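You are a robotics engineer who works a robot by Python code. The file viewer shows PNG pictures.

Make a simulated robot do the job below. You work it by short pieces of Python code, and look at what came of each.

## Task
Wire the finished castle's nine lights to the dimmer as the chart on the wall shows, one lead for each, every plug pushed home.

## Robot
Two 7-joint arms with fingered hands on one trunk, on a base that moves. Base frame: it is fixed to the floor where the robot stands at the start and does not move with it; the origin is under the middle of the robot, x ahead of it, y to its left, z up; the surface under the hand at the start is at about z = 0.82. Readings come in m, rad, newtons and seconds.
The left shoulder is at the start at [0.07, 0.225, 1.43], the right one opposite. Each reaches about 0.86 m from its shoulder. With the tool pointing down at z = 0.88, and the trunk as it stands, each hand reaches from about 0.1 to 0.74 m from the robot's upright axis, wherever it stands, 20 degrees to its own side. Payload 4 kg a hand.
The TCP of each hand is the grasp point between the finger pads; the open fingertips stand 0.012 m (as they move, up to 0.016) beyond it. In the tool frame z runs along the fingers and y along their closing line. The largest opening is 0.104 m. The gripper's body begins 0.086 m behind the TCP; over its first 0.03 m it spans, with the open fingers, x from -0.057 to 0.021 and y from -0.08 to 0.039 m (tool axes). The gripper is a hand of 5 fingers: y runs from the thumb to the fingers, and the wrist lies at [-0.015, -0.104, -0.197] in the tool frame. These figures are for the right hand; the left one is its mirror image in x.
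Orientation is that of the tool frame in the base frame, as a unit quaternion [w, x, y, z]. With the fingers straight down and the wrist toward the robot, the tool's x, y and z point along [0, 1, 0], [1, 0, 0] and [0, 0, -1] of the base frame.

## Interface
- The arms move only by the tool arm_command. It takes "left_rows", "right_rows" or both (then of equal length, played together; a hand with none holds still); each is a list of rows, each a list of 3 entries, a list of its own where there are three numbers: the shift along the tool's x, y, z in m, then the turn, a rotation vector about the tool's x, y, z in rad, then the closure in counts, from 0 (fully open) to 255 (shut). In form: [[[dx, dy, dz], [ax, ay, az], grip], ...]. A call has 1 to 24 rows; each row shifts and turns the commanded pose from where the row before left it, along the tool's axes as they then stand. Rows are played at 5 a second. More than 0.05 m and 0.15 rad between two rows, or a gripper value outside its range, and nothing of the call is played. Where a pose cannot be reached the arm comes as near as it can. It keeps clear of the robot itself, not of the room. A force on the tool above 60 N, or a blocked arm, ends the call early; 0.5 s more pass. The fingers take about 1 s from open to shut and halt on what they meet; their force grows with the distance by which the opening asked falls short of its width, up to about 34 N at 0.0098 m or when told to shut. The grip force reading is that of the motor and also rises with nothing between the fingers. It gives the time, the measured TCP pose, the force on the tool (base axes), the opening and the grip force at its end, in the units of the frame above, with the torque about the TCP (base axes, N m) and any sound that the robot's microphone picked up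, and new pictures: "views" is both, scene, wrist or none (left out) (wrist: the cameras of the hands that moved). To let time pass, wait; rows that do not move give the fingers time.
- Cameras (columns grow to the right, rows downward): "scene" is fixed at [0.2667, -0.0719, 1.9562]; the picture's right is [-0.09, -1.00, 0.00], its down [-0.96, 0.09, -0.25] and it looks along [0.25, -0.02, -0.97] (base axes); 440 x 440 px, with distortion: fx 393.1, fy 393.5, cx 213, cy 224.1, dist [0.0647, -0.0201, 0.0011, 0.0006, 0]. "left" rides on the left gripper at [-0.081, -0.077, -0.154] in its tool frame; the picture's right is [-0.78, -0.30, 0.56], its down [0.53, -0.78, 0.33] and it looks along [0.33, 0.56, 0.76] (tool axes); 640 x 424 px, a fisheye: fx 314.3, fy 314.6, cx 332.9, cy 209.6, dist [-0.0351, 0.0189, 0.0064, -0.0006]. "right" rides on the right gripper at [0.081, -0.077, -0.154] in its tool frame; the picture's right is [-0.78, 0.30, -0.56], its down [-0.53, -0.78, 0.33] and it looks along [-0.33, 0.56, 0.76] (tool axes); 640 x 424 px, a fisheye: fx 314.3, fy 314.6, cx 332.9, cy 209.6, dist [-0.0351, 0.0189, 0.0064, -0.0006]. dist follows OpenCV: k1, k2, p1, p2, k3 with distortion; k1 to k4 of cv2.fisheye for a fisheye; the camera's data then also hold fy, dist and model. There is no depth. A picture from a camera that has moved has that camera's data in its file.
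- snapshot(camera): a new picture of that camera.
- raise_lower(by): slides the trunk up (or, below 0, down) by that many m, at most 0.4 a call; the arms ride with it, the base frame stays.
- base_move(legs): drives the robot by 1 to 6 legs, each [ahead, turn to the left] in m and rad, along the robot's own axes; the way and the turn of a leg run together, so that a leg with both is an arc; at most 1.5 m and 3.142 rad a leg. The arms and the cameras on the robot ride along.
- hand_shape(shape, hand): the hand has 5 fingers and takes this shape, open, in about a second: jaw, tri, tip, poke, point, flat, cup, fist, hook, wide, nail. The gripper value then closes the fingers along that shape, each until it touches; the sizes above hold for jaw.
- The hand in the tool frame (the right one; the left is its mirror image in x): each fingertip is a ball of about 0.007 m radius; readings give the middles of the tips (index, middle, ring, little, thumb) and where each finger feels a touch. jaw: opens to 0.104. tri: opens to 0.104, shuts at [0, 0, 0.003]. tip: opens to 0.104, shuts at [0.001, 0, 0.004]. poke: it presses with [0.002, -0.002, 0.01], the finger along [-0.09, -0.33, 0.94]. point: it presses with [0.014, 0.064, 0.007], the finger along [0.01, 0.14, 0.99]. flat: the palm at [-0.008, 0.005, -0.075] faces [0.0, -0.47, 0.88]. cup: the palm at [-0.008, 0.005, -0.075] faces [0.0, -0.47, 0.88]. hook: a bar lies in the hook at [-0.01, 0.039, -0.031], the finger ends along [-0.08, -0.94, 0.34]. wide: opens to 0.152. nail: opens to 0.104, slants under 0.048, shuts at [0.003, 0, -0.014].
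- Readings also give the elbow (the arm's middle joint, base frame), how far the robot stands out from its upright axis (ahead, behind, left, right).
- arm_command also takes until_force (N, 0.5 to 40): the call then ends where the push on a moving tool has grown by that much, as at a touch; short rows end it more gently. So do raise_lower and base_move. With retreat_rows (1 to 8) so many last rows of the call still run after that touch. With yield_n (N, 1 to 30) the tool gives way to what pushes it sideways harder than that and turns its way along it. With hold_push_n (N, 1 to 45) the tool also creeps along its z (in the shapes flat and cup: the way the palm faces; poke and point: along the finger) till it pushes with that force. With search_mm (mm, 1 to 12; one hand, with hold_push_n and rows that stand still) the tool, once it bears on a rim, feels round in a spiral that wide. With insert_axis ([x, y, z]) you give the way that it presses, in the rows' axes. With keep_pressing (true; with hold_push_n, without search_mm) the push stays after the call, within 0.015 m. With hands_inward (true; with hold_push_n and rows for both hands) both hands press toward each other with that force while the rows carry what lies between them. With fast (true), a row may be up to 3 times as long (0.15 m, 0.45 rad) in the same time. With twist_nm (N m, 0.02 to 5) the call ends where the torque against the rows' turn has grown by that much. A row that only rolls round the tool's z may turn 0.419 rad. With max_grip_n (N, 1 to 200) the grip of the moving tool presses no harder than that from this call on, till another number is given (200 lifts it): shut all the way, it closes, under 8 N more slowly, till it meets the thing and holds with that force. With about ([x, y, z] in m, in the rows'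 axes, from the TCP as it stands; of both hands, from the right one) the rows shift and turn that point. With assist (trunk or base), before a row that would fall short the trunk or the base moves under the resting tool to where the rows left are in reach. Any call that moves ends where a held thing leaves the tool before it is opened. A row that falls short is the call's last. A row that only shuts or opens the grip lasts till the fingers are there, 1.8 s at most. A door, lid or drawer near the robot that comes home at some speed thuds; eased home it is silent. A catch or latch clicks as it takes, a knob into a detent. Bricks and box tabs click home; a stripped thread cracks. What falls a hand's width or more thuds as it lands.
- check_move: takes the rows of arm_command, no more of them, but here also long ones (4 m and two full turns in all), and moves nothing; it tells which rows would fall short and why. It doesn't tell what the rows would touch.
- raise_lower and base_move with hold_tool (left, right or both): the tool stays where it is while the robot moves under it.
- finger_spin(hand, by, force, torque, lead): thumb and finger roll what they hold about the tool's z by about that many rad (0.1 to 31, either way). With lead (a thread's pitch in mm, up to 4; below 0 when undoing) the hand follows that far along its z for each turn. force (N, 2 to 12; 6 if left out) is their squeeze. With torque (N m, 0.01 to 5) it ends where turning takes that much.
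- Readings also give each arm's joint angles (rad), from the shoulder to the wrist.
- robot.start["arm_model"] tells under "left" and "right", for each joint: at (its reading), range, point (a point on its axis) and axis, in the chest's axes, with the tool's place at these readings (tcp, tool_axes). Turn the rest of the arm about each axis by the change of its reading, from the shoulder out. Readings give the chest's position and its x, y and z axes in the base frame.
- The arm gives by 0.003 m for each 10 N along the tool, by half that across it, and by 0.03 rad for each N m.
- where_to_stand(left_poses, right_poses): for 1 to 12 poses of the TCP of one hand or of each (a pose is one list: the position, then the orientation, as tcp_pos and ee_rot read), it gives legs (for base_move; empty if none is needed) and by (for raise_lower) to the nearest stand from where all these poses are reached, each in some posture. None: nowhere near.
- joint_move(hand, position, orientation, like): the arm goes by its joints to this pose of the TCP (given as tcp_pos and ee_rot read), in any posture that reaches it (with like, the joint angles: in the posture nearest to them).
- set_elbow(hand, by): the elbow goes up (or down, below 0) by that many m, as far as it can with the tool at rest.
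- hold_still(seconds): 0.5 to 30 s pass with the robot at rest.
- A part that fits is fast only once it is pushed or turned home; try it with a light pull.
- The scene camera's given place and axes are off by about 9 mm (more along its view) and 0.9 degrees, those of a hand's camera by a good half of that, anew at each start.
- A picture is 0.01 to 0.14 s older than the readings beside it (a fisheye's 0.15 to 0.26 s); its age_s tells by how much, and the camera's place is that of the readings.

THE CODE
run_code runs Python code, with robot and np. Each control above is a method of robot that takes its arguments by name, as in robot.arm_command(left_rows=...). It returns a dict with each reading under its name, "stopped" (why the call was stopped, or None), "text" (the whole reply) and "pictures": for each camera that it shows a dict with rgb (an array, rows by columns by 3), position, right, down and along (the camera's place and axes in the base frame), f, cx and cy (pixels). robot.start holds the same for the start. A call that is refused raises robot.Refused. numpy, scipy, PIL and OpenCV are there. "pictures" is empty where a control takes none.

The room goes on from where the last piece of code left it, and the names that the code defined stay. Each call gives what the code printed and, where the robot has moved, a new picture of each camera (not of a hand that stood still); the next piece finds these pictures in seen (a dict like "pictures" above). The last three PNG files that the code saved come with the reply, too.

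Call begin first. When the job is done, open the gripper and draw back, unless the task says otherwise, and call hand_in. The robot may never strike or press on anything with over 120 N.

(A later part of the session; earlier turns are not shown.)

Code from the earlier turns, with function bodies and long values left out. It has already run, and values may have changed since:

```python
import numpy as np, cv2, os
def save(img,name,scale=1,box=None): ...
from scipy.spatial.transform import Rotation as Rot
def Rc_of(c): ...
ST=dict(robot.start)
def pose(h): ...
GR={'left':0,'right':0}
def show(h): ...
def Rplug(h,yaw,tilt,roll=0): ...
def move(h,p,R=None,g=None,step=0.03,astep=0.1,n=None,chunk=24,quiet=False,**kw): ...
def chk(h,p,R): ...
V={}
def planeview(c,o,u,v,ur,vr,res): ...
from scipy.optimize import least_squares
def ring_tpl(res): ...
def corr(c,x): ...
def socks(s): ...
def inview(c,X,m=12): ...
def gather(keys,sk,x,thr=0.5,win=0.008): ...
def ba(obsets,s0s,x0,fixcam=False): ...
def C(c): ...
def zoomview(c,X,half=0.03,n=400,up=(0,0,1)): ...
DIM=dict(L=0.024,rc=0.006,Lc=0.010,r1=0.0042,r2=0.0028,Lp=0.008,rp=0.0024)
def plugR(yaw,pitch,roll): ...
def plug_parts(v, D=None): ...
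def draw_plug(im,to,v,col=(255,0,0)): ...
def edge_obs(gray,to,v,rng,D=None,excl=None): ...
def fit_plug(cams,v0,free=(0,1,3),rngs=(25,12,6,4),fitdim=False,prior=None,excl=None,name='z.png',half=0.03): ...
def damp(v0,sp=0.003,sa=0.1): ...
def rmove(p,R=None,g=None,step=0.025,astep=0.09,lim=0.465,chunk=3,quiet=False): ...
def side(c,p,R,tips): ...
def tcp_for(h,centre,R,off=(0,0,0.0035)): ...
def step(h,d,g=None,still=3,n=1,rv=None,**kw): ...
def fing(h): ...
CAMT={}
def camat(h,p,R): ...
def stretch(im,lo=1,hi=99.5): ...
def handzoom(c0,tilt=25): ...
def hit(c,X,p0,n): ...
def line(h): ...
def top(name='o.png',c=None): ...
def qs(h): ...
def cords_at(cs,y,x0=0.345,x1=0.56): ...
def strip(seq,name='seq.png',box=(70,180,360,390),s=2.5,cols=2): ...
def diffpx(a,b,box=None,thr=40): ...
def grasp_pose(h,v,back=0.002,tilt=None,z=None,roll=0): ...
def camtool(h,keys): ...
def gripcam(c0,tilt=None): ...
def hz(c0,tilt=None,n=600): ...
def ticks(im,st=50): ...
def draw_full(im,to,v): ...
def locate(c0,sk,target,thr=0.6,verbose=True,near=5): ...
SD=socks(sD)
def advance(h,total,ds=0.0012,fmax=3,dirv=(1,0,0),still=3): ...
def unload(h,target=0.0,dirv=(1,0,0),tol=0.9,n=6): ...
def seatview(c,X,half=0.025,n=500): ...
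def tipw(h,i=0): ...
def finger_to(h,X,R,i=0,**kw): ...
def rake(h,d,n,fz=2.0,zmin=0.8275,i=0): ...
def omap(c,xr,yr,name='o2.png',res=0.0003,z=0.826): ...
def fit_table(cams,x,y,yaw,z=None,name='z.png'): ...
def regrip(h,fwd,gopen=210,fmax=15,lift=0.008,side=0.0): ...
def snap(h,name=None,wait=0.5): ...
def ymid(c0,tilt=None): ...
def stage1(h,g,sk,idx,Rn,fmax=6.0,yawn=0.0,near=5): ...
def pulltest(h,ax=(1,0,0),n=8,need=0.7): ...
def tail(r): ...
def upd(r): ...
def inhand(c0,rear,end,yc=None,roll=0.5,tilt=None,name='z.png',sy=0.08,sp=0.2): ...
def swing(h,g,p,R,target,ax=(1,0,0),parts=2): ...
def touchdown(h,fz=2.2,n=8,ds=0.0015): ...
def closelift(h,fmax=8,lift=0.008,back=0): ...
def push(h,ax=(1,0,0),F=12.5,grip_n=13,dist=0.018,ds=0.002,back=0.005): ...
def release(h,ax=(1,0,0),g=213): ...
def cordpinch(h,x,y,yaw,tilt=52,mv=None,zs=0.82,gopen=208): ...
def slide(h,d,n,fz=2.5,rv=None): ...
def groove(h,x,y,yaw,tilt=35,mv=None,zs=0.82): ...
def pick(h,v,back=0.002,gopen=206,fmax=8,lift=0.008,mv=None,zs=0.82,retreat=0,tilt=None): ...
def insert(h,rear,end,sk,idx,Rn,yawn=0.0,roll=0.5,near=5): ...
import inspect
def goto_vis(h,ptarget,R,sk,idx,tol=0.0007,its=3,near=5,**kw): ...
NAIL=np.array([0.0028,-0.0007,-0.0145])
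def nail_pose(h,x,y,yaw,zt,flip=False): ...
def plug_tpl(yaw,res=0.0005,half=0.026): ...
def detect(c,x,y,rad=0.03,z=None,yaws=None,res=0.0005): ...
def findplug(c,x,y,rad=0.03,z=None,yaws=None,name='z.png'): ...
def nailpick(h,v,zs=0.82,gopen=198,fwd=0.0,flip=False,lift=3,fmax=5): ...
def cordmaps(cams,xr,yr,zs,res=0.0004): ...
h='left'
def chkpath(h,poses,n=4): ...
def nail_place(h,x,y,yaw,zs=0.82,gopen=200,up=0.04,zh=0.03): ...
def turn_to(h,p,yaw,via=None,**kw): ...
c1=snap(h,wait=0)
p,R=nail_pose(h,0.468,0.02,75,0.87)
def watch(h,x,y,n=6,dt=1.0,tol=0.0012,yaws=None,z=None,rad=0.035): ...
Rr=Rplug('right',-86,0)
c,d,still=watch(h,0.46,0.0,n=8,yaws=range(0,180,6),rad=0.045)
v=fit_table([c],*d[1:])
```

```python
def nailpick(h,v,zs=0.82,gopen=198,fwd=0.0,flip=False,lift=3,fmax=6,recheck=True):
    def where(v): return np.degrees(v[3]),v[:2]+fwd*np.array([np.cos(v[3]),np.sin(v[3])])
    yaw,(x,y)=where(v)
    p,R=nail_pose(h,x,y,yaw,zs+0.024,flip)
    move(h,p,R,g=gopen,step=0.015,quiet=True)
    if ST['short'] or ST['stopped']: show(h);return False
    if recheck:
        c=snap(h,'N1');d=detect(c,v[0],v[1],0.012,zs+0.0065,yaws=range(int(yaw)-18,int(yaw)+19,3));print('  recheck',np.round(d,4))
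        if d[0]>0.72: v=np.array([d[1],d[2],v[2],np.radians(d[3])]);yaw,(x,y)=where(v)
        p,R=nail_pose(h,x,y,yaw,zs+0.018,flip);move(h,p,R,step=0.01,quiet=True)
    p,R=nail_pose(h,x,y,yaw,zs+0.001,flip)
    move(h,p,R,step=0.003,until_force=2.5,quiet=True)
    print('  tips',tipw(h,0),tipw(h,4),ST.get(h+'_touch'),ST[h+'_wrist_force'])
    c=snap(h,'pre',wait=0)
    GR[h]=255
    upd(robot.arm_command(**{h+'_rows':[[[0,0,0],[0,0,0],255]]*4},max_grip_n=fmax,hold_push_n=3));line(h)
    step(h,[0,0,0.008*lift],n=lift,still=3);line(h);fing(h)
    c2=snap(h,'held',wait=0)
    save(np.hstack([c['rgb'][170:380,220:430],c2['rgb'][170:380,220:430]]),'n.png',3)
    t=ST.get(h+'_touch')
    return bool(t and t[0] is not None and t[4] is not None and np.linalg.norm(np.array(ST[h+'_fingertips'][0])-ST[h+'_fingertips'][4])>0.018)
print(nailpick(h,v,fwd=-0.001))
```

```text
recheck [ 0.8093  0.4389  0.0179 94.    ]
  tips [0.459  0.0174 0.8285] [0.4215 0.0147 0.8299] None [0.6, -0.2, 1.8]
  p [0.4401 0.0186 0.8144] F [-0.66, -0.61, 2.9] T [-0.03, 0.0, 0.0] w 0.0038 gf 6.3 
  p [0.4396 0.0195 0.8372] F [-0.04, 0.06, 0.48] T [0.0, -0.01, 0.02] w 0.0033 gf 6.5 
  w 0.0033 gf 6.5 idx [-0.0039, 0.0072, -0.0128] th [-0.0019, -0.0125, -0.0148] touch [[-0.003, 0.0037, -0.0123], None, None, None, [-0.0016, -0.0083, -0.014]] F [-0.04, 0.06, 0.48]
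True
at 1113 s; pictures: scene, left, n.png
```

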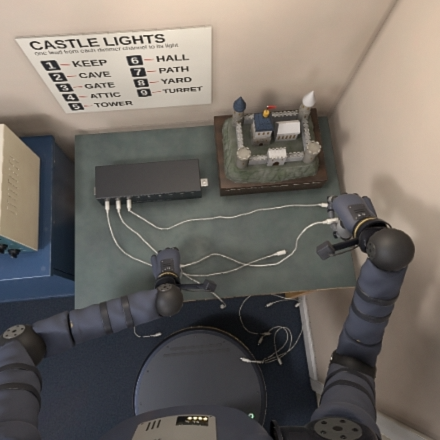

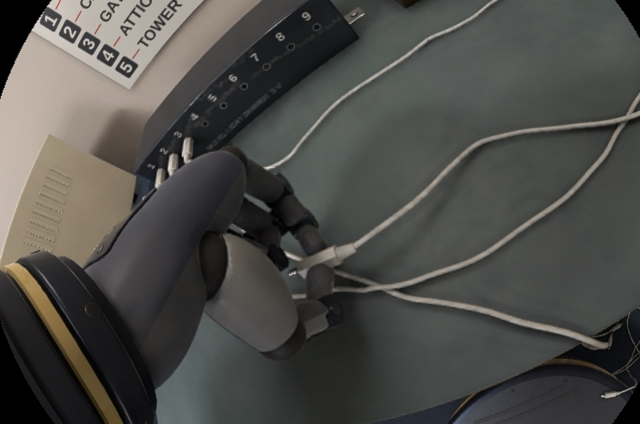

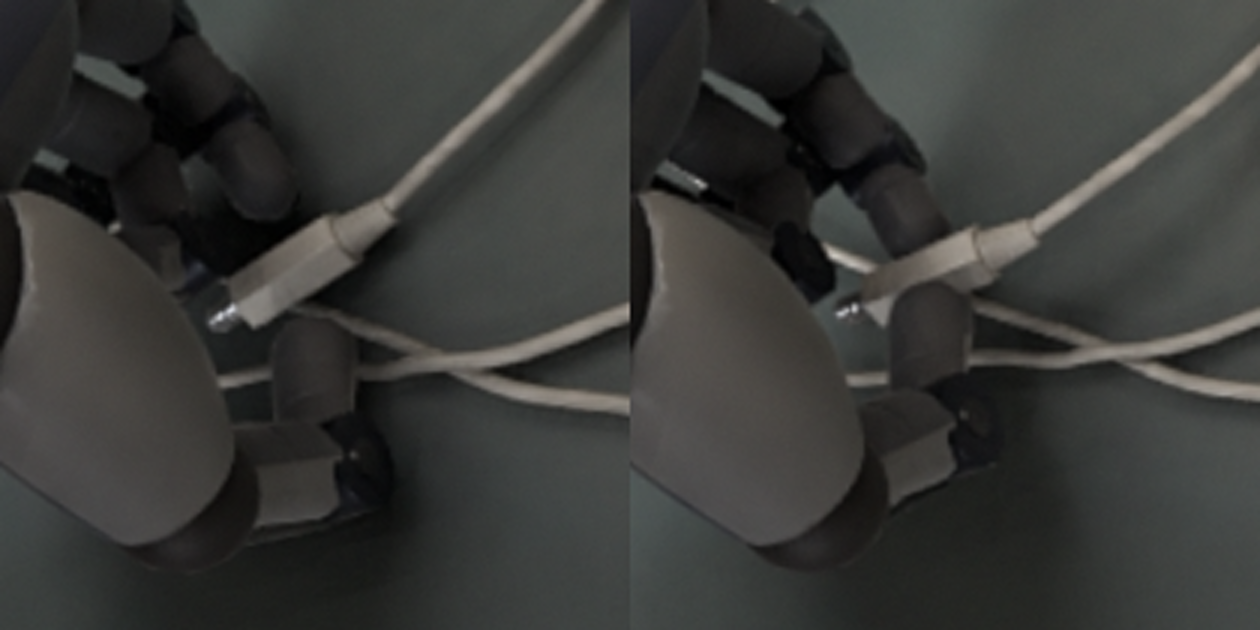

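```python
def tipsmid(h):
    t=np.array(ST[h+'_fingertips']);return (t[0]+t[4])/2
def npose(h,X,yaw,tilt=0,roll=0,off=None):
    R=Rplug(h,yaw,tilt,roll);off=NAIL*[-1 if h=='left' else 1,1,1] if off is None else off
    return np.array(X)-R@off,R
def arcmove(h,X,yaw,tilt,roll=0,off=None,astep=0.07,step_=0.015,**kw):
    """straight line for the pinch point, turning about it"""
    off=NAIL*[-1 if h=='left' else 1,1,1] if off is None else off
    p0,R0=pose(h);X0=p0+R0@off;R1=Rplug(h,yaw,tilt,roll);rv=Rot.from_matrix(R0.T@R1).as_rotvec()
    n=max(1,int(np.ceil(max(np.linalg.norm(np.array(X)-X0)/step_,np.linalg.norm(rv)/astep))))
    rows=[];p,R=p0,R0
    for i in range(1,n+1):
        Ri=R0@Rot.from_rotvec(rv*i/n).as_matrix();pi=X0+(np.array(X)-X0)*i/n-Ri@off
        rows.append([list(map(float,R.T@(pi-p))),list(map(float,rv/n)),int(GR[h])]);p,R=pi,Ri
    for i in range(0,n,24):
        r=upd(robot.arm_command(**{h+'_rows':rows[i:i+24]},**kw))
        if r['stopped']: break
    return r
rmove([0.47,-0.34,1.0],Rr,step=0.015,chunk=4,quiet=True)
off=tipsmid(h)
arcmove(h,[0.50,0.0,0.85],50,0,off=off,astep=0.1);arcmove(h,[0.52,0.0,0.84],15,0,off=off,astep=0.1);show(h)
c0=snap(h,wait=0)
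move(h,pose(h)[0]+[0,0,-0.02],step=0.002,until_force=1.8);step(h,[0,0,0]);line(h)
p,R=pose(h);X=p+R@off;print(X)
c1=snap(h,wait=0)
arcmove(h,X,15,30,off=off,astep=0.06);step(h,[0,0,0]);line(h);fing(h)
c2=snap(h,'N2',wait=0)
step(h,[0,0,0.012],n=3);line(h)
c3=snap(h,'held',wait=0)
save(np.hstack([k['rgb'][200:350,250:400] for k in (c0,c1,c2,c3)]),'n.png',2.6)
```

```text
right t=1117.9 p [ 0.4698 -0.3399  1.    ] F [-0.2 -0.6 -0.4] w 0.0063 gf 7.4 elb [ 0.1012 -0.3262  1.0406] out [0.523, 0.27, 0.383, 0.404] stop None
left t=1122.4 p [ 0.5233 -0.0027  0.8274] F [-0.2 -0.3 -0.9] w 0.0033 gf 5.7 elb [0.356  0.3007 1.2092] out [0.589, 0.27, 0.38, 0.404] stop None
left t=1125.4 p [ 0.523  -0.0043  0.8134] F [-0.7  0.   0.3] w 0.0033 gf 6.0 elb [0.353  0.2971 1.193 ] out [0.589, 0.27, 0.374, 0.404] stop stopped in row 10 (left hand): the force on the tool changed by as much as was asked; the commanded pose now lies on the row's line, as far along as the tool got
  p [ 0.5231 -0.0042  0.8134] F [-0.23, -0.06, 0.73] T [0.01, -0.03, -0.02] w 0.0033 gf 6.1 
[ 0.5196 -0.0025  0.8272]
  p [ 0.5295 -0.0021  0.8169] F [-0.18, -0.51, 2.31] T [-0.04, 0.06, -0.02] w 0.003 gf 6.3 
  w 0.003 gf 6.3 idx [-0.0041, 0.0061, -0.0141] th [-0.0021, -0.0108, -0.0162] touch [[-0.0036, 0.0023, -0.011], None, None, None, [-0.0019, -0.0077, -0.0144]] F [-0.18, -0.51, 2.31]
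  p [ 0.5284 -0.0003  0.8293] F [-0.37, 0.04, 0.15] T [0.01, 0.0, -0.01] w 0.0021 gf 5.9
at 1133 s; pictures: scene, right, left, n.png
```

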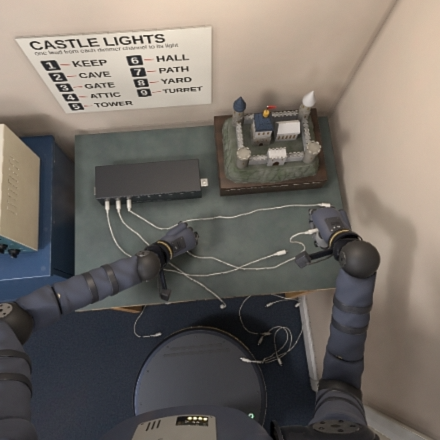

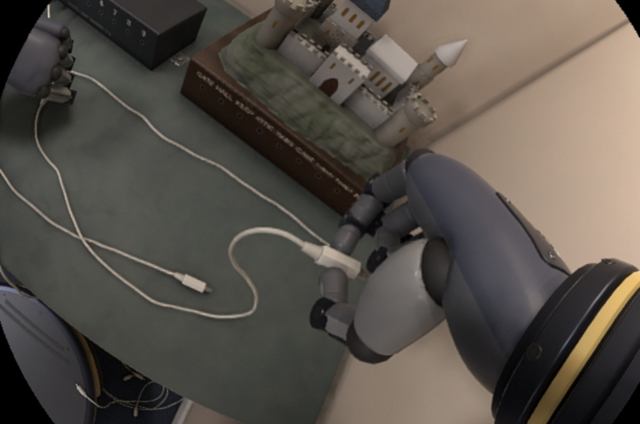

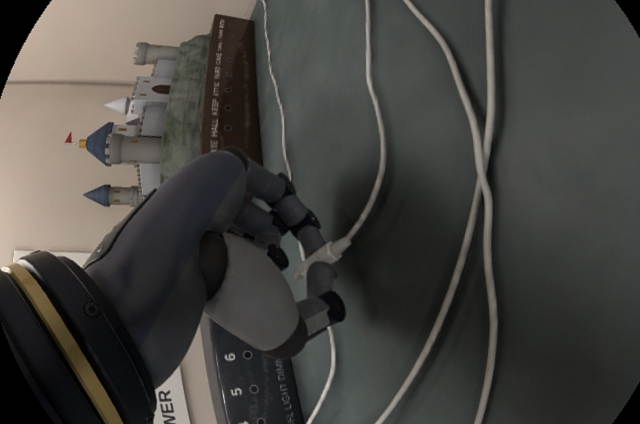

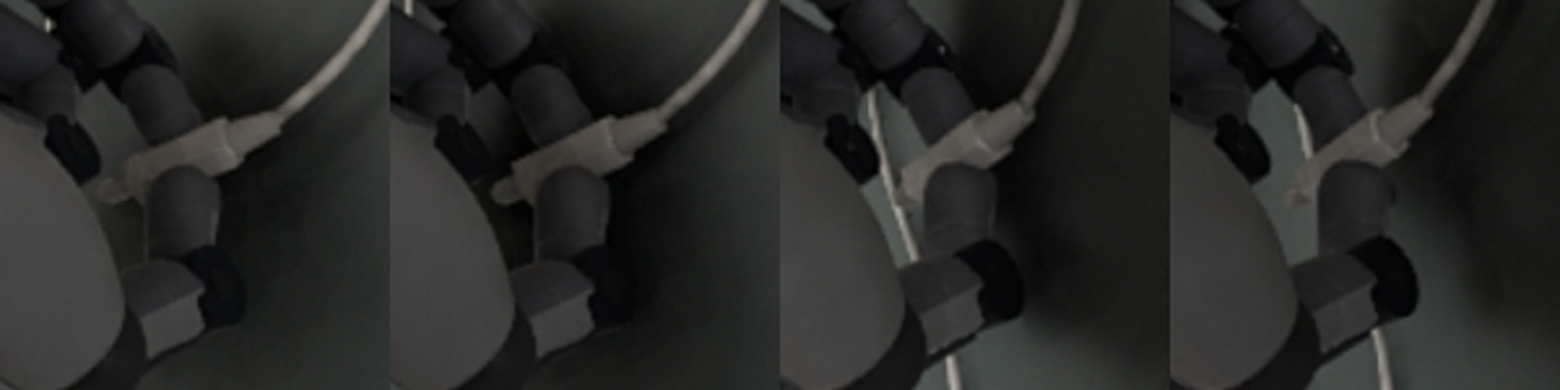

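```python
def nfit(c0,tilt,v0=None,half=0.026,name='z.png',sy=0.0004,rngs=(20,12,8,5)):
    """plug pose in the grip frame (origin TCP, x along a level plug at this tilt)"""
    h=c0['hand'];G=Rplug(h,0,tilt);c=gripcam(c0,tilt)
    tp=c0['tips'][[0,4]]@G.T;mid=tp.mean(0);yc=ymid(c0,tilt)
    if v0 is None: v0=np.r_[mid+[0,0,-0.001],0,0,0.0]
    def prior(w):
        a=plugR(w[3],w[4],0)[:,0];q=w[:3]+a*((mid-w[:3])@a)
        return [(q[1]-yc)/sy*2,(q[2]-mid[2]+0.0005)/0.0015*2,w[3]/0.12*2,w[4]/0.4]
    best=None
    for rl in (0.0,0.52):
        v0[5]=rl
        v=fit_plug([c],v0,free=(0,1,2,3,4,5),rngs=rngs,prior=prior,name=None,half=half);ims=fit_plug.ims
        if best is None: best=[(v,ims[0])]
        else: best.append((v,ims[0]))
    save(np.hstack([b[1] for b in best]),name,1.5)
    print('mid',mid*1000,'yc',yc*1000)
    return [b[0] for b in best]
vs=nfit(V['held'],30)
c=gripcam(V['held'],30);mid=(V['held']['tips'][[0,4]]@Rplug(h,0,30).T).mean(0)
im,to,back=zoomview(c,mid,0.026,700);save(ticks(stretch(im)),'a.png')
```

```text
plug [-0.0099  0.0025  0.0098] [-11.    6.3  59.3] n [32] med 0.19
plug [-0.0116  0.0028  0.0095] [-15.   -1.3  61.1] n [26] med 0.34
mid [-10.7128   2.5     11.6551] yc 2.5749999999999997
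at 1133 s; pictures: z.png, a.png
```

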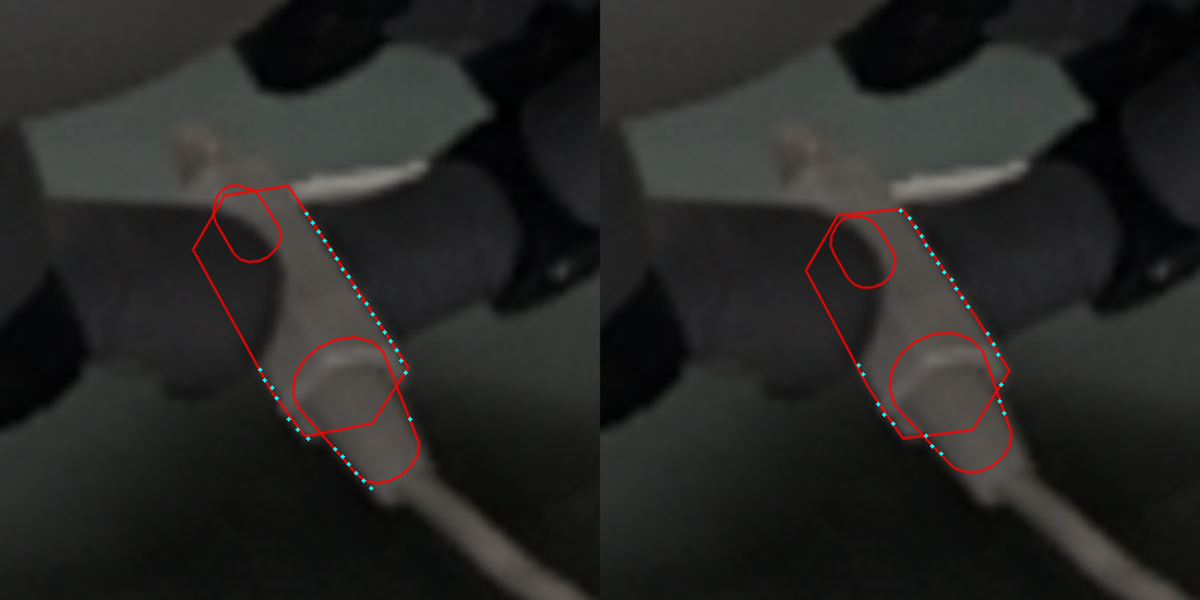

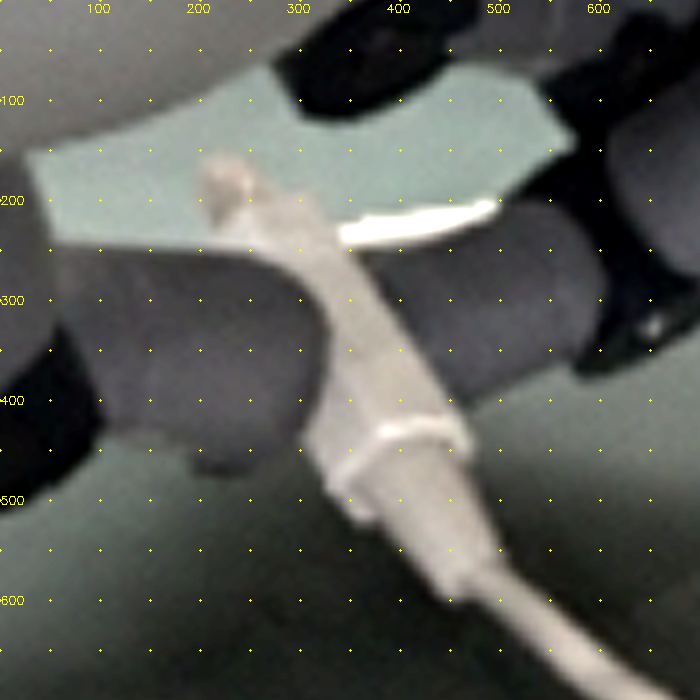

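```python
def nz(c0,tilt,n=700,half=0.026):
    h=c0['hand'];G=Rplug(h,0,tilt);c=gripcam(c0,tilt);cen=G@(NAIL*[-1 if h=='left' else 1,1,1])
    im,to,back=zoomview(c,cen,half,n);return stretch(im),to,back,c
def nhand(c0,tilt,pin,rear,end,to=None,im=None,roll=0.0,name='z.png',sy=0.15):
    h=c0['hand'];G=Rplug(h,0,tilt)
    if to is None: im,to,_,_=nz(c0,tilt)
    mid=(c0['tips'][[0,4]]@G.T).mean(0);yc=ymid(c0,tilt)
    ss=[DIM['L']/2+DIM['Lp']-DIM['rp'],-DIM['L']/2,-DIM['L']/2-DIM['Lc']];obs=[(s,p) for s,p in zip(ss,(pin,rear,end)) if p is not None]
    def res(u):
        a=plugR(u[3],u[4],0)[:,0];q=u[:3]+a*((mid-u[:3])@a)
        return np.r_[(to([u[:3]+a*s for s,p in obs])-np.array([p for s,p in obs])).ravel()/4,(q[1]-yc)/0.0004,u[3]/sy,u[4]/0.5]
    so=least_squares(res,np.r_[mid,0,0.1],x_scale=[.001]*3+[.05]*2);cov=np.linalg.inv(so.jac.T@so.jac)
    cen=so.x[:3];a=plugR(so.x[3],so.x[4],0)[:,0];pn=cen+a*(DIM['L']/2+DIM['Lp']);o=(cen-mid)-a*((cen-mid)@a)
    print('centre',(cen*1000).round(1),'yaw,pitch',np.degrees(so.x[3:]).round(1),'+-',np.degrees(np.sqrt(np.diag(cov))[3:]).round(1),'pin',(pn*1000).round(1),'axis above tips %.1f, centre ahead %.1f'%(o[2]*1000,(cen-mid)@a*1000),'res',so.fun.round(1))
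    if name: save(np.hstack([ticks(im),draw_full(im,to,np.r_[so.x,roll])]),name)
    return dict(cen=cen,yaw=so.x[3],pitch=so.x[4],pin=pn,G=G,a=a)
g=nhand(V['held'],30,(228,185),(398,475),(470,570),to=to,im=stretch(im))
```

```text
centre [-7.4  2.6 10.4] yaw,pitch [ 1.3 26.3] +- [1.  1.2] pin [10.1  3.  19. ] axis above tips -2.4, centre ahead 2.4 res [-0.2  0.7  0.3 -2.6 -0.2  1.9 -0.1  0.1  0.9]
at 1133 s; pictures: z.png
```

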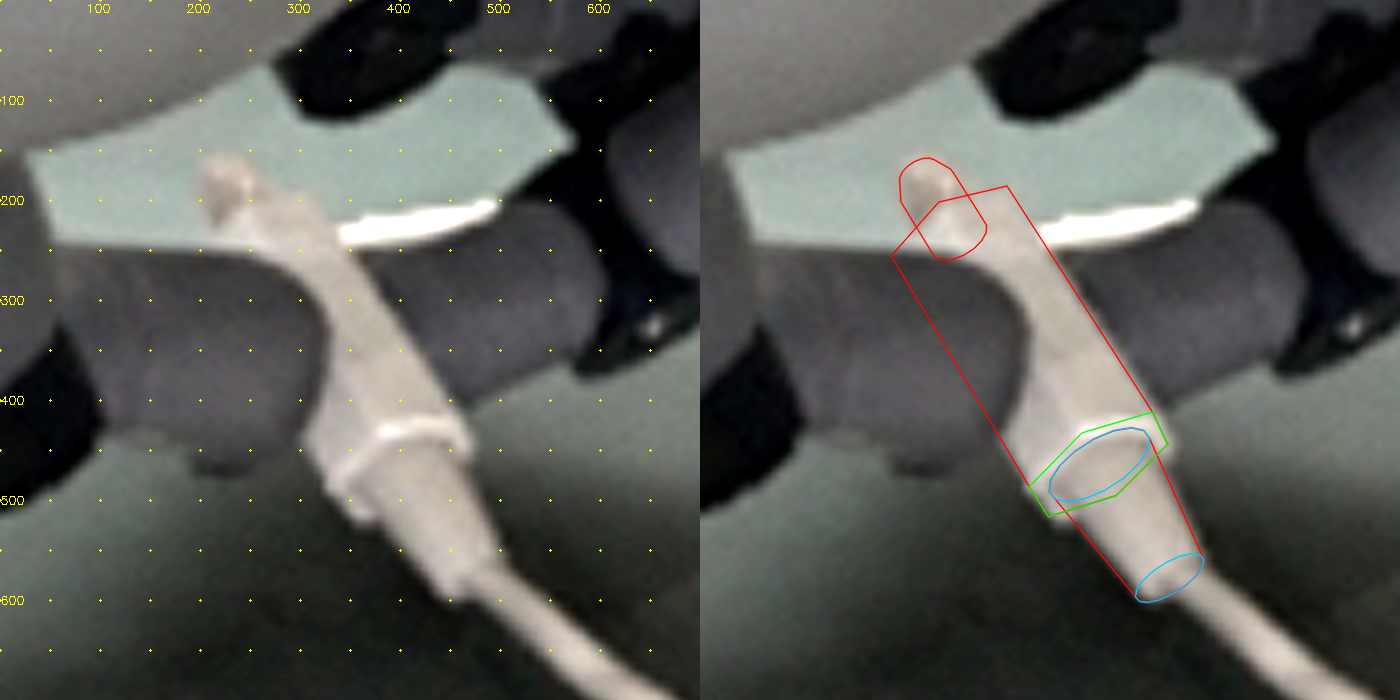

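```python
ims=[ticks(nz(k,0,n=600)[0]) for k in (c1,c2,c3)]
save(np.hstack(ims),'a.png')
cr=qs('right');p,R=pose('left');X=p+R@off
im,to_,_=zoomview(C(cr),X,0.04,600);save(stretch(im),'b.png')
```

```text
at 1136 s; pictures: a.png, b.png
```

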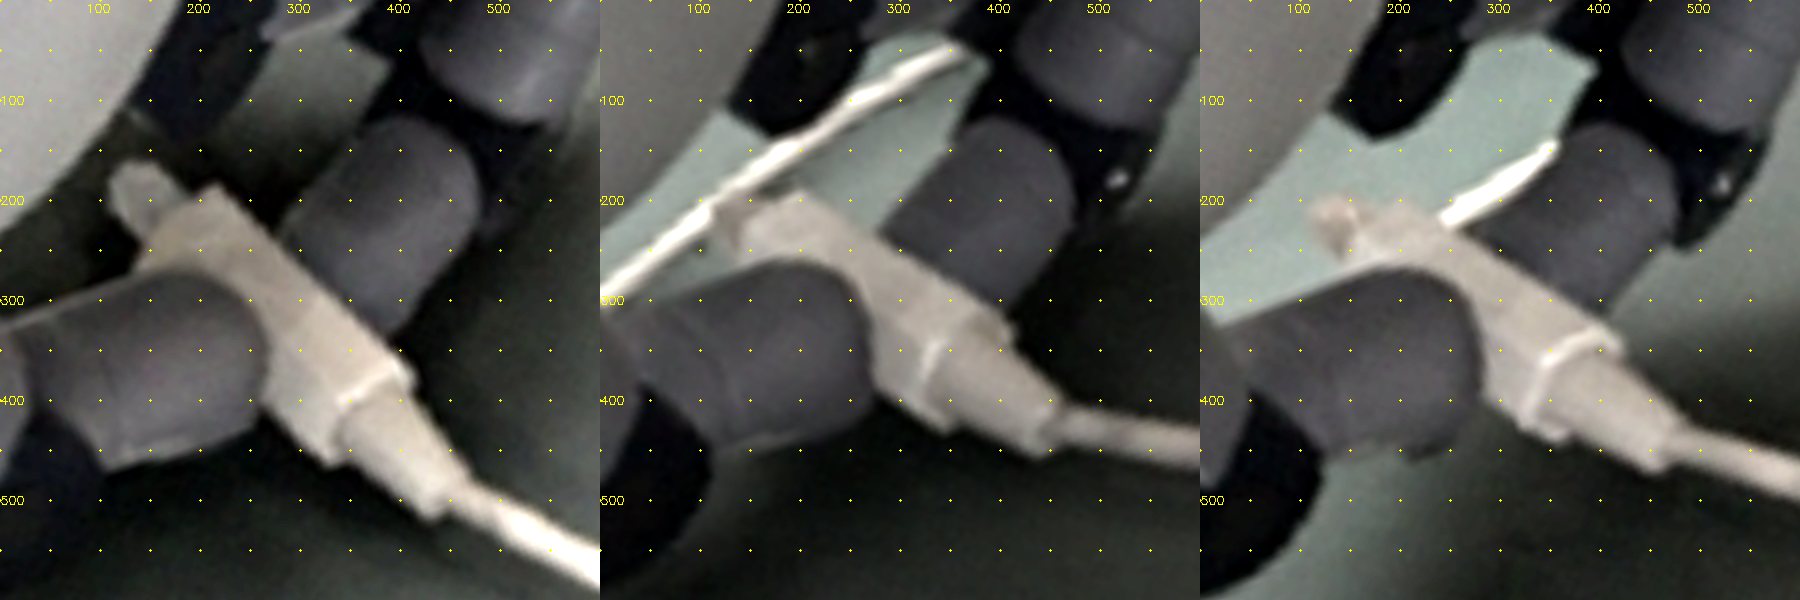

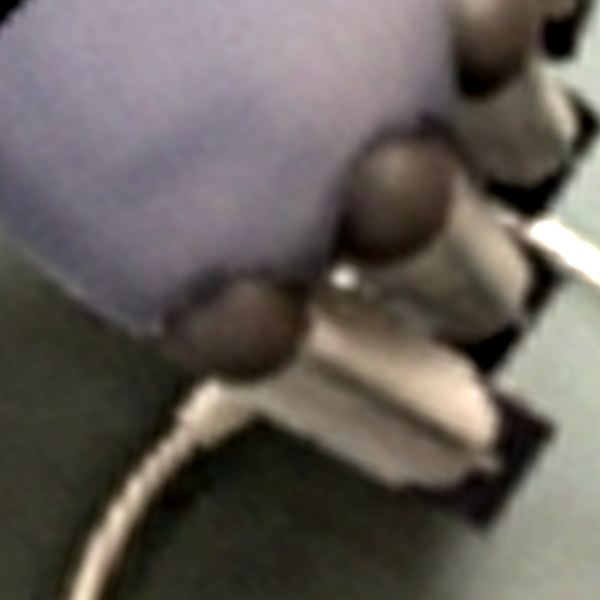

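```python
outs=[]
for k,f in ((c1,((140,188),(368,422),(447,497))),(c2,((135,222),(372,380),(450,432))),(c3,((138,222),(378,385),(470,445)))):
    im,to,_,_=nz(k,0,n=600);g=nhand(k,0,*f,to=to,im=im,name=None)
    outs.append(draw_full(im,to,np.r_[g['cen'],g['yaw'],g['pitch'],0]))
    p,R=k['tcp'],k['Rt'];print('   centre z in the room',(p+R@g['G'].T@g['cen'])[2],'cone end z',(p+R@g['G'].T@(g['cen']-g['a']*0.022))[2], 'pin z',(p+R@g['G'].T@g['pin'])[2])
save(np.hstack(outs),'a.png')
```

```text
centre [-0.9  2.1 10.7] yaw,pitch [ 3.3 21.5] +- [3.5 6.1] pin [17.2  3.1 17.8] axis above tips -3.8, centre ahead 0.7 res [-0.2  0.1 -0.7 -1.3  0.8  1.4 -0.3  0.4  0.8]
   centre z in the room 0.8240918887578218 cone end z 0.8159981538422474 pin z 0.8312658810693538
centre [-0.6  2.5 12.7] yaw,pitch [ 0.  -6.7] +- [1.  1.3] pin [18.8  2.5 10.4] axis above tips -2.1, centre ahead 2.8 res [ 0.5  0.3 -2.2 -1.4  1.7  1.1 -0.1  0.  -0.2]
   centre z in the room 0.8276381018994341 cone end z 0.8190461734204211 pin z 0.8352536748694683
centre [-1.7  2.6 13.2] yaw,pitch [ 1.8 -3.2] +- [1.  1.4] pin [17.7  3.2 12.1] axis above tips -2.2, centre ahead 1.8 res [ 0.1  0.2 -0.6 -0.7  0.5  0.5 -0.   0.2 -0.1]
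   centre z in the room 0.8398884589689756 cone end z 0.8301163568265363 pin z 0.848550094958865
at 1136 s; pictures: a.png
```

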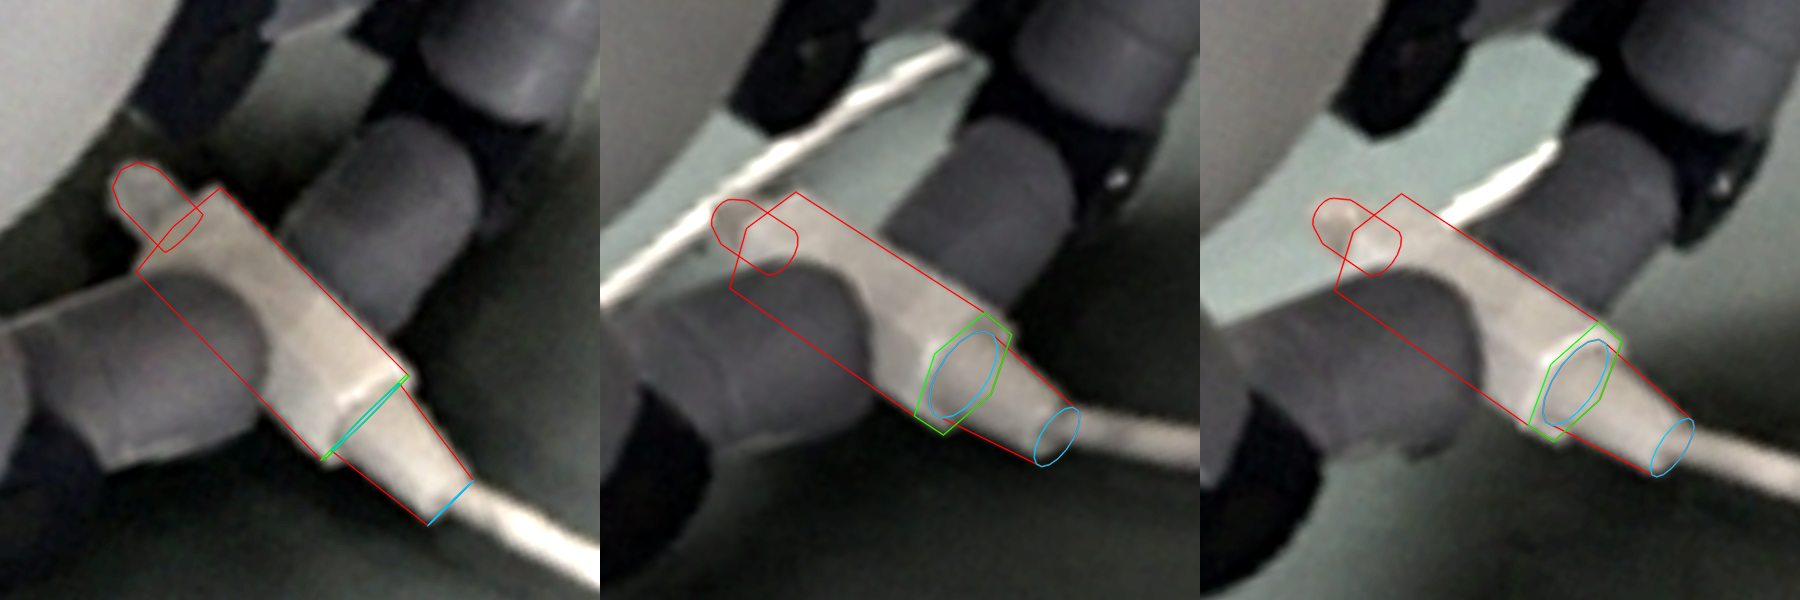

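```python
def straight(c,v,z,n=900):
    a=np.array([np.cos(v[3]),np.sin(v[3]),0]);b=np.array([a[1],-a[0],0])
    im=stretch(planeview(C(c),[v[0],v[1],z],a,b,(-0.03,0.03),(-0.012,0.012),0.00005)).copy()
    for s in range(-28,30,2):
        x=int((s+30)*20);cv2.line(im,(x,0),(x,14 if s%10 else 30),(255,255,0),1)
        if s%4==0: cv2.putText(im,str(s),(x-10,45),0,0.5,(255,255,0),1)
    return im
ims=[]
for c,x,y,yw in ((V['R8'],0.461,-0.289,-82),(V['N0'],0.461,-0.289,-82),(c1,0.5196,-0.0025,15)):
    v=fit_table([c],x,y,yw,name=None) if c is not c1 else np.array([x,y,0,np.radians(yw)])
    ims.append(straight(c,v,0.8258))
save(np.vstack(ims),'a.png')
```

```text
plug [ 0.461  -0.2883  0.8265] [-80.5   0.    0. ] n [59] med 0.34
plug [ 0.4582 -0.2888  0.8265] [-80.7   0.    0. ] n [49] med 0.58
at 1136 s; pictures: a.png
```

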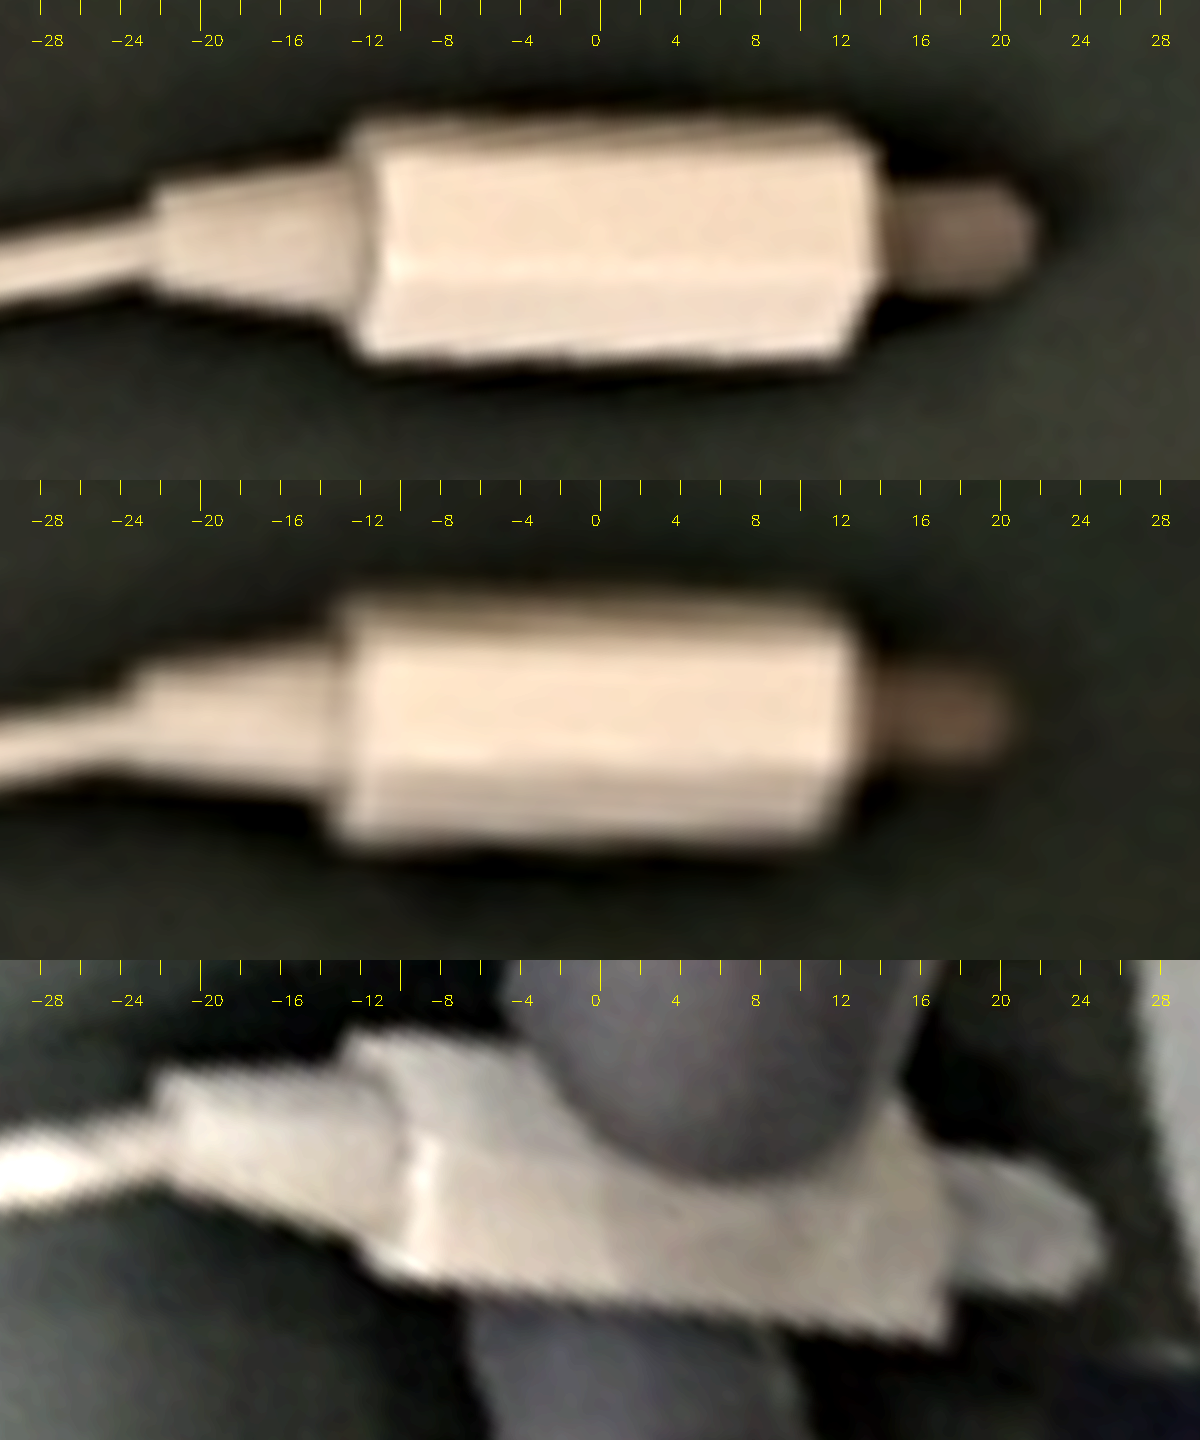

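```python
DIM.update(L=0.024,Lc=0.0102,Lp=0.0093,rp=0.0026)
outs=[]
for k,f in ((c1,((140,188),(368,422),(447,497))),(c2,((135,222),(372,380),(450,432))),(c3,((138,222),(378,385),(470,445)))):
    im,to,_,_=nz(k,0,n=600);g=nhand(k,0,*f,to=to,im=im,name=None)
    outs.append(draw_full(im,to,np.r_[g['cen'],g['yaw'],g['pitch'],0]))
    p,R=k['tcp'],k['Rt'];print('   centre z in the room',(p+R@g['G'].T@g['cen'])[2],'cone end z',(p+R@g['G'].T@(g['cen']-g['a']*0.022))[2], 'pin z',(p+R@g['G'].T@g['pin'])[2])
save(np.hstack(outs),'a.png')
```

```text
centre [-1.   2.  10.6] yaw,pitch [-3.5  8.6] +- [1.1 1.9] pin [20.   0.8 13.8] axis above tips -3.9, centre ahead 1.5 res [-0.1  0.2 -0.3 -1.   0.3  0.8 -0.1 -0.4  0.3]
   centre z in the room 0.8239948477373459 cone end z 0.8207166226300469 pin z 0.8271687656821399
centre [-0.9  2.4 12.6] yaw,pitch [ -2.2 -10.2] +- [0.9 1.1] pin [20.1  1.6  8.8] axis above tips -2.1, centre ahead 2.6 res [ 0.3  0.2 -1.4 -0.9  1.1  0.7 -0.1 -0.3 -0.4]
   centre z in the room 0.8273966319913091 cone end z 0.8200808654783491 pin z 0.8344796241152203
centre [-2.1  2.6 13.1] yaw,pitch [-0.7 -7.4] +- [0.9 1.2] pin [19.   2.3 10.4] axis above tips -2.1, centre ahead 1.7 res [-0.1  0.   0.2 -0.2 -0.1  0.1 -0.  -0.1 -0.3]
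   centre z in the room 0.8396648736817197 cone end z 0.8313518579538615 pin z 0.8477133843636915
at 1136 s; pictures: a.png
```

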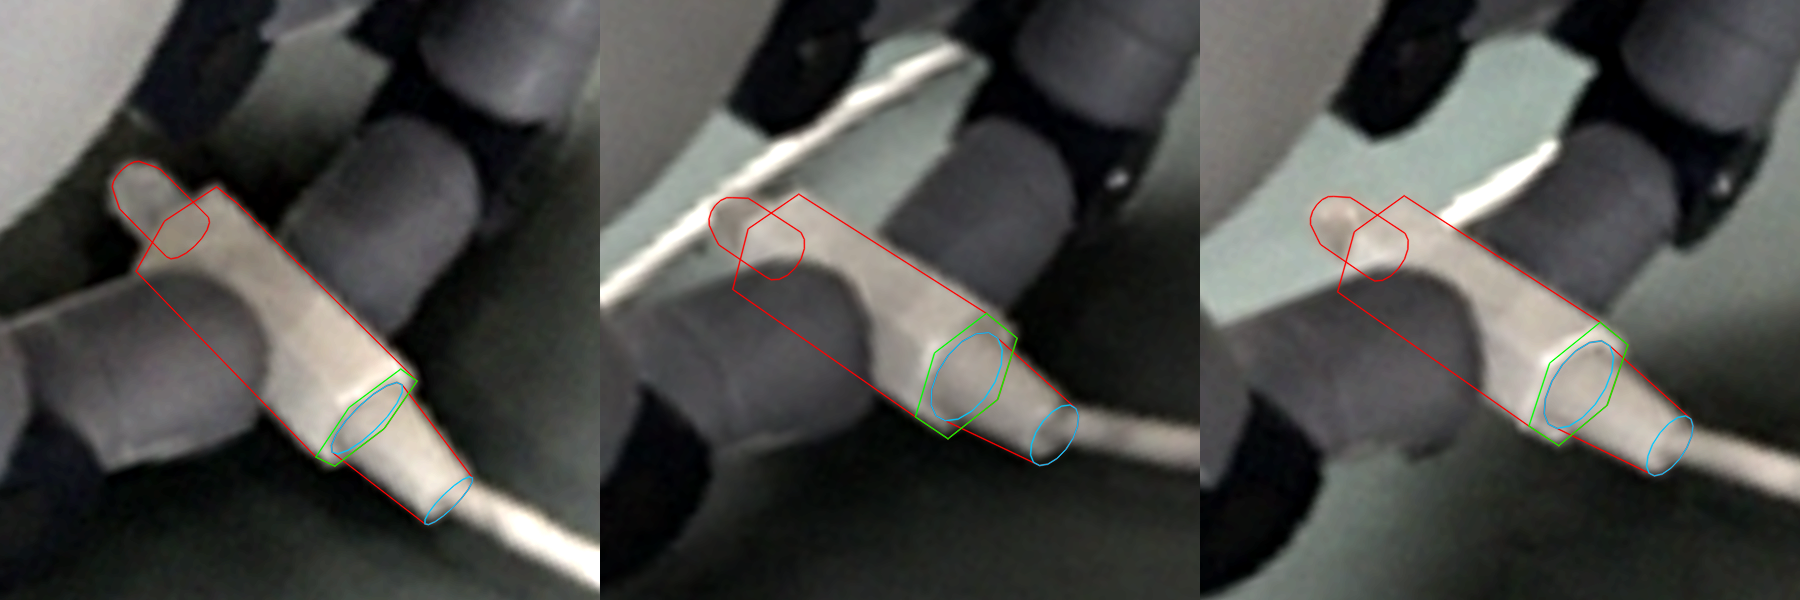

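```python
off=tipsmid(h)
move(h,pose(h)[0]+[0,0,-0.02],step=0.002,until_force=2.0,quiet=True);step(h,[0,0,0]);line(h)
p,R=pose(h);X=p+R@off;print(X)
arcmove(h,X,15,48,off=off,astep=0.05);step(h,[0,0,0]);line(h);fing(h)
step(h,[0,0,0.015],n=3);line(h)
arcmove(h,X+[0.0,0.02,0.04],5,25,15,off=off);fing(h)
c3=snap(h,'held')
save(ticks(nz(c3,25)[0]),'a.png')
```

```text
p [ 0.5285 -0.0008  0.818 ] F [-0.11, 0.2, 1.25] T [0.05, 0.05, 0.02] w 0.0021 gf 6.3 
[ 0.5176 -0.0011  0.8297]
  p [ 0.5326 -0.0001  0.8228] F [0.17, -0.05, 0.2] T [-0.01, 0.02, -0.01] w 0.0026 gf 2.9 
  w 0.0026 gf 2.9 idx [-0.0031, 0.0074, -0.013] th [-0.0021, -0.0113, -0.0162] touch [[-0.0029, 0.0038, -0.0133], None, None, None, [-0.0011, -0.0063, -0.0138]] F [0.17, -0.05, 0.2]
  p [0.532  0.     0.8371] F [0.11, -0.3, -0.04] T [-0.04, -0.01, -0.03] w 0.0026 gf 3.0 
  w 0.0021 gf 4.1 idx [-0.0038, 0.0058, -0.0125] th [-0.0021, -0.0113, -0.0162] touch [[-0.0043, 0.0045, -0.0146], None, None, None, [-0.0015, -0.0079, -0.0163]] F None
at 1150 s; pictures: scene, left, a.png
```

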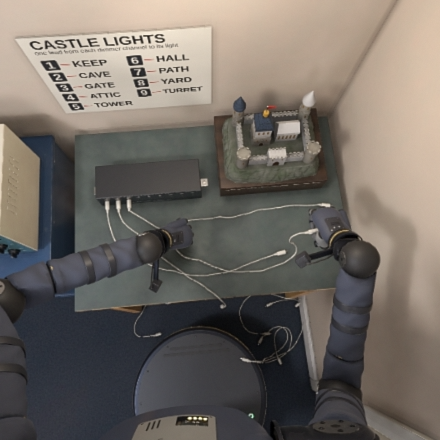

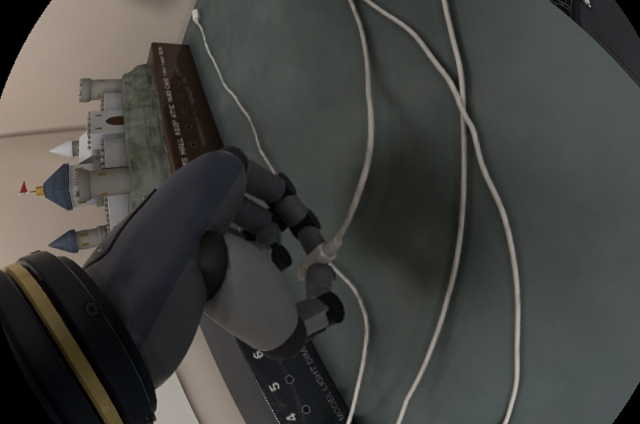

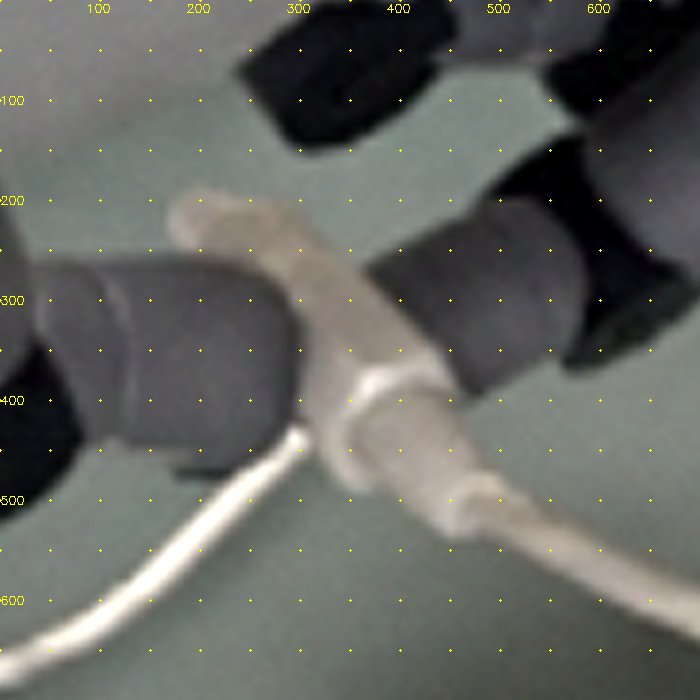

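```python
YB={'left':0.001,'right':0.0}
_ymid=ymid
def ymid2(c0,tilt=None): return _ymid(c0,tilt)+YB[c0['hand']]
src=inspect.getsource(nhand).replace('yc=ymid(c0,tilt)','yc=ymid2(c0,tilt)');exec(src)
def aim(h,g,X,yawn=0.0,roll=30,k=1.0,pitch=0.0):
    """tool pose that puts the pin's end at X with the plug along the socket"""
    s=1 if h=='left' else -1
    Rp=plugR(k*g['yaw'],k*g['pitch'],0)
    R=Rot.from_euler('z',yawn).as_matrix()@Rot.from_euler('y',-np.radians(pitch)).as_matrix()@Rot.from_euler('x',s*np.radians(roll)).as_matrix()@Rp.T@g['G']
    return np.array(X)-R@g['G'].T@g['pin'],R
def lineup(h,g,sk,idx,yawn=0.0,roll=30,gap=0.004,near=6):
    ax=np.array([np.cos(yawn),np.sin(yawn),0])
    p,R=aim(h,g,sk[idx]-ax*0.009,yawn,roll)
    move(h,p+[0,0,0.025]-ax*0.005,R,step=0.015,astep=0.1,quiet=True)
    if ST['short'] or ST['stopped']: show(h);return None
    move(h,p,R,step=0.005,until_force=2.5,quiet=True)
    if ST['short'] or ST['stopped']: show(h);return None
    for it in range(3):
        c=snap(h,'s1',wait=0.5 if it==0 else 0);p,Rm=locate(c,sk,idx,near=near)
        e=sk[idx]-ax*gap-(p+Rm@g['G'].T@g['pin']);print('  err mm',(e*1000).round(1))
        if np.abs(e).max()<0.0008: break
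        step(h,e,still=3,n=2);line(h)
    return c
def pinview(c0,X,g=None,n=700):
    c=C(c0);im,to,back=zoomview(c,np.array(X)+[-0.01,0,0],0.026,n);im=stretch(im);im2=im.copy()
    if g is not None:
        R=Rc_of(c0)@CAMT[c0['hand']][1].T;p=np.array(c0['position'])-R@CAMT[c0['hand']][0]
        cen=p+R@g['G'].T@g['cen'];a=R@g['G'].T@g['a']
        im2=draw_full(im2,to,np.r_[cen,np.arctan2(a[1],a[0]),np.arcsin(a[2]),0.5])
    q=to([X])[0];cv2.drawMarker(im2,(int(q[0]),int(q[1])),(255,255,0),cv2.MARKER_CROSS,20,1)
    return np.hstack([im,im2])
g=nhand(V['held'],25,(203,222),(393,430),(472,507))
c=lineup(h,g,SD,3)
if c is not None: save(pinview(c,SD[3],g),'a.png')
```

```text
centre [-7.8  3.3 13. ] yaw,pitch [-2.7  3.8] +- [0.7 0.8] pin [13.5  2.3 14.5] axis above tips 1.2, centre ahead 1.0 res [-0.2  0.2  0.5 -0.5 -0.3  0.4 -0.  -0.3  0.1]
left t=1156.8 p [0.6173 0.1148 0.8523] F [-0.3 -0.1 -0.5] w 0.0022 gf 5.7 elb [0.3653 0.2985 1.2219] out [0.653, 0.27, 0.376, 0.404] stop stopped in row 6 (left hand): the force on the tool changed by as much as was asked; the commanded pose now lies on the row's line, as far along as the tool got
at 1157 s; pictures: scene, left, z.png
```

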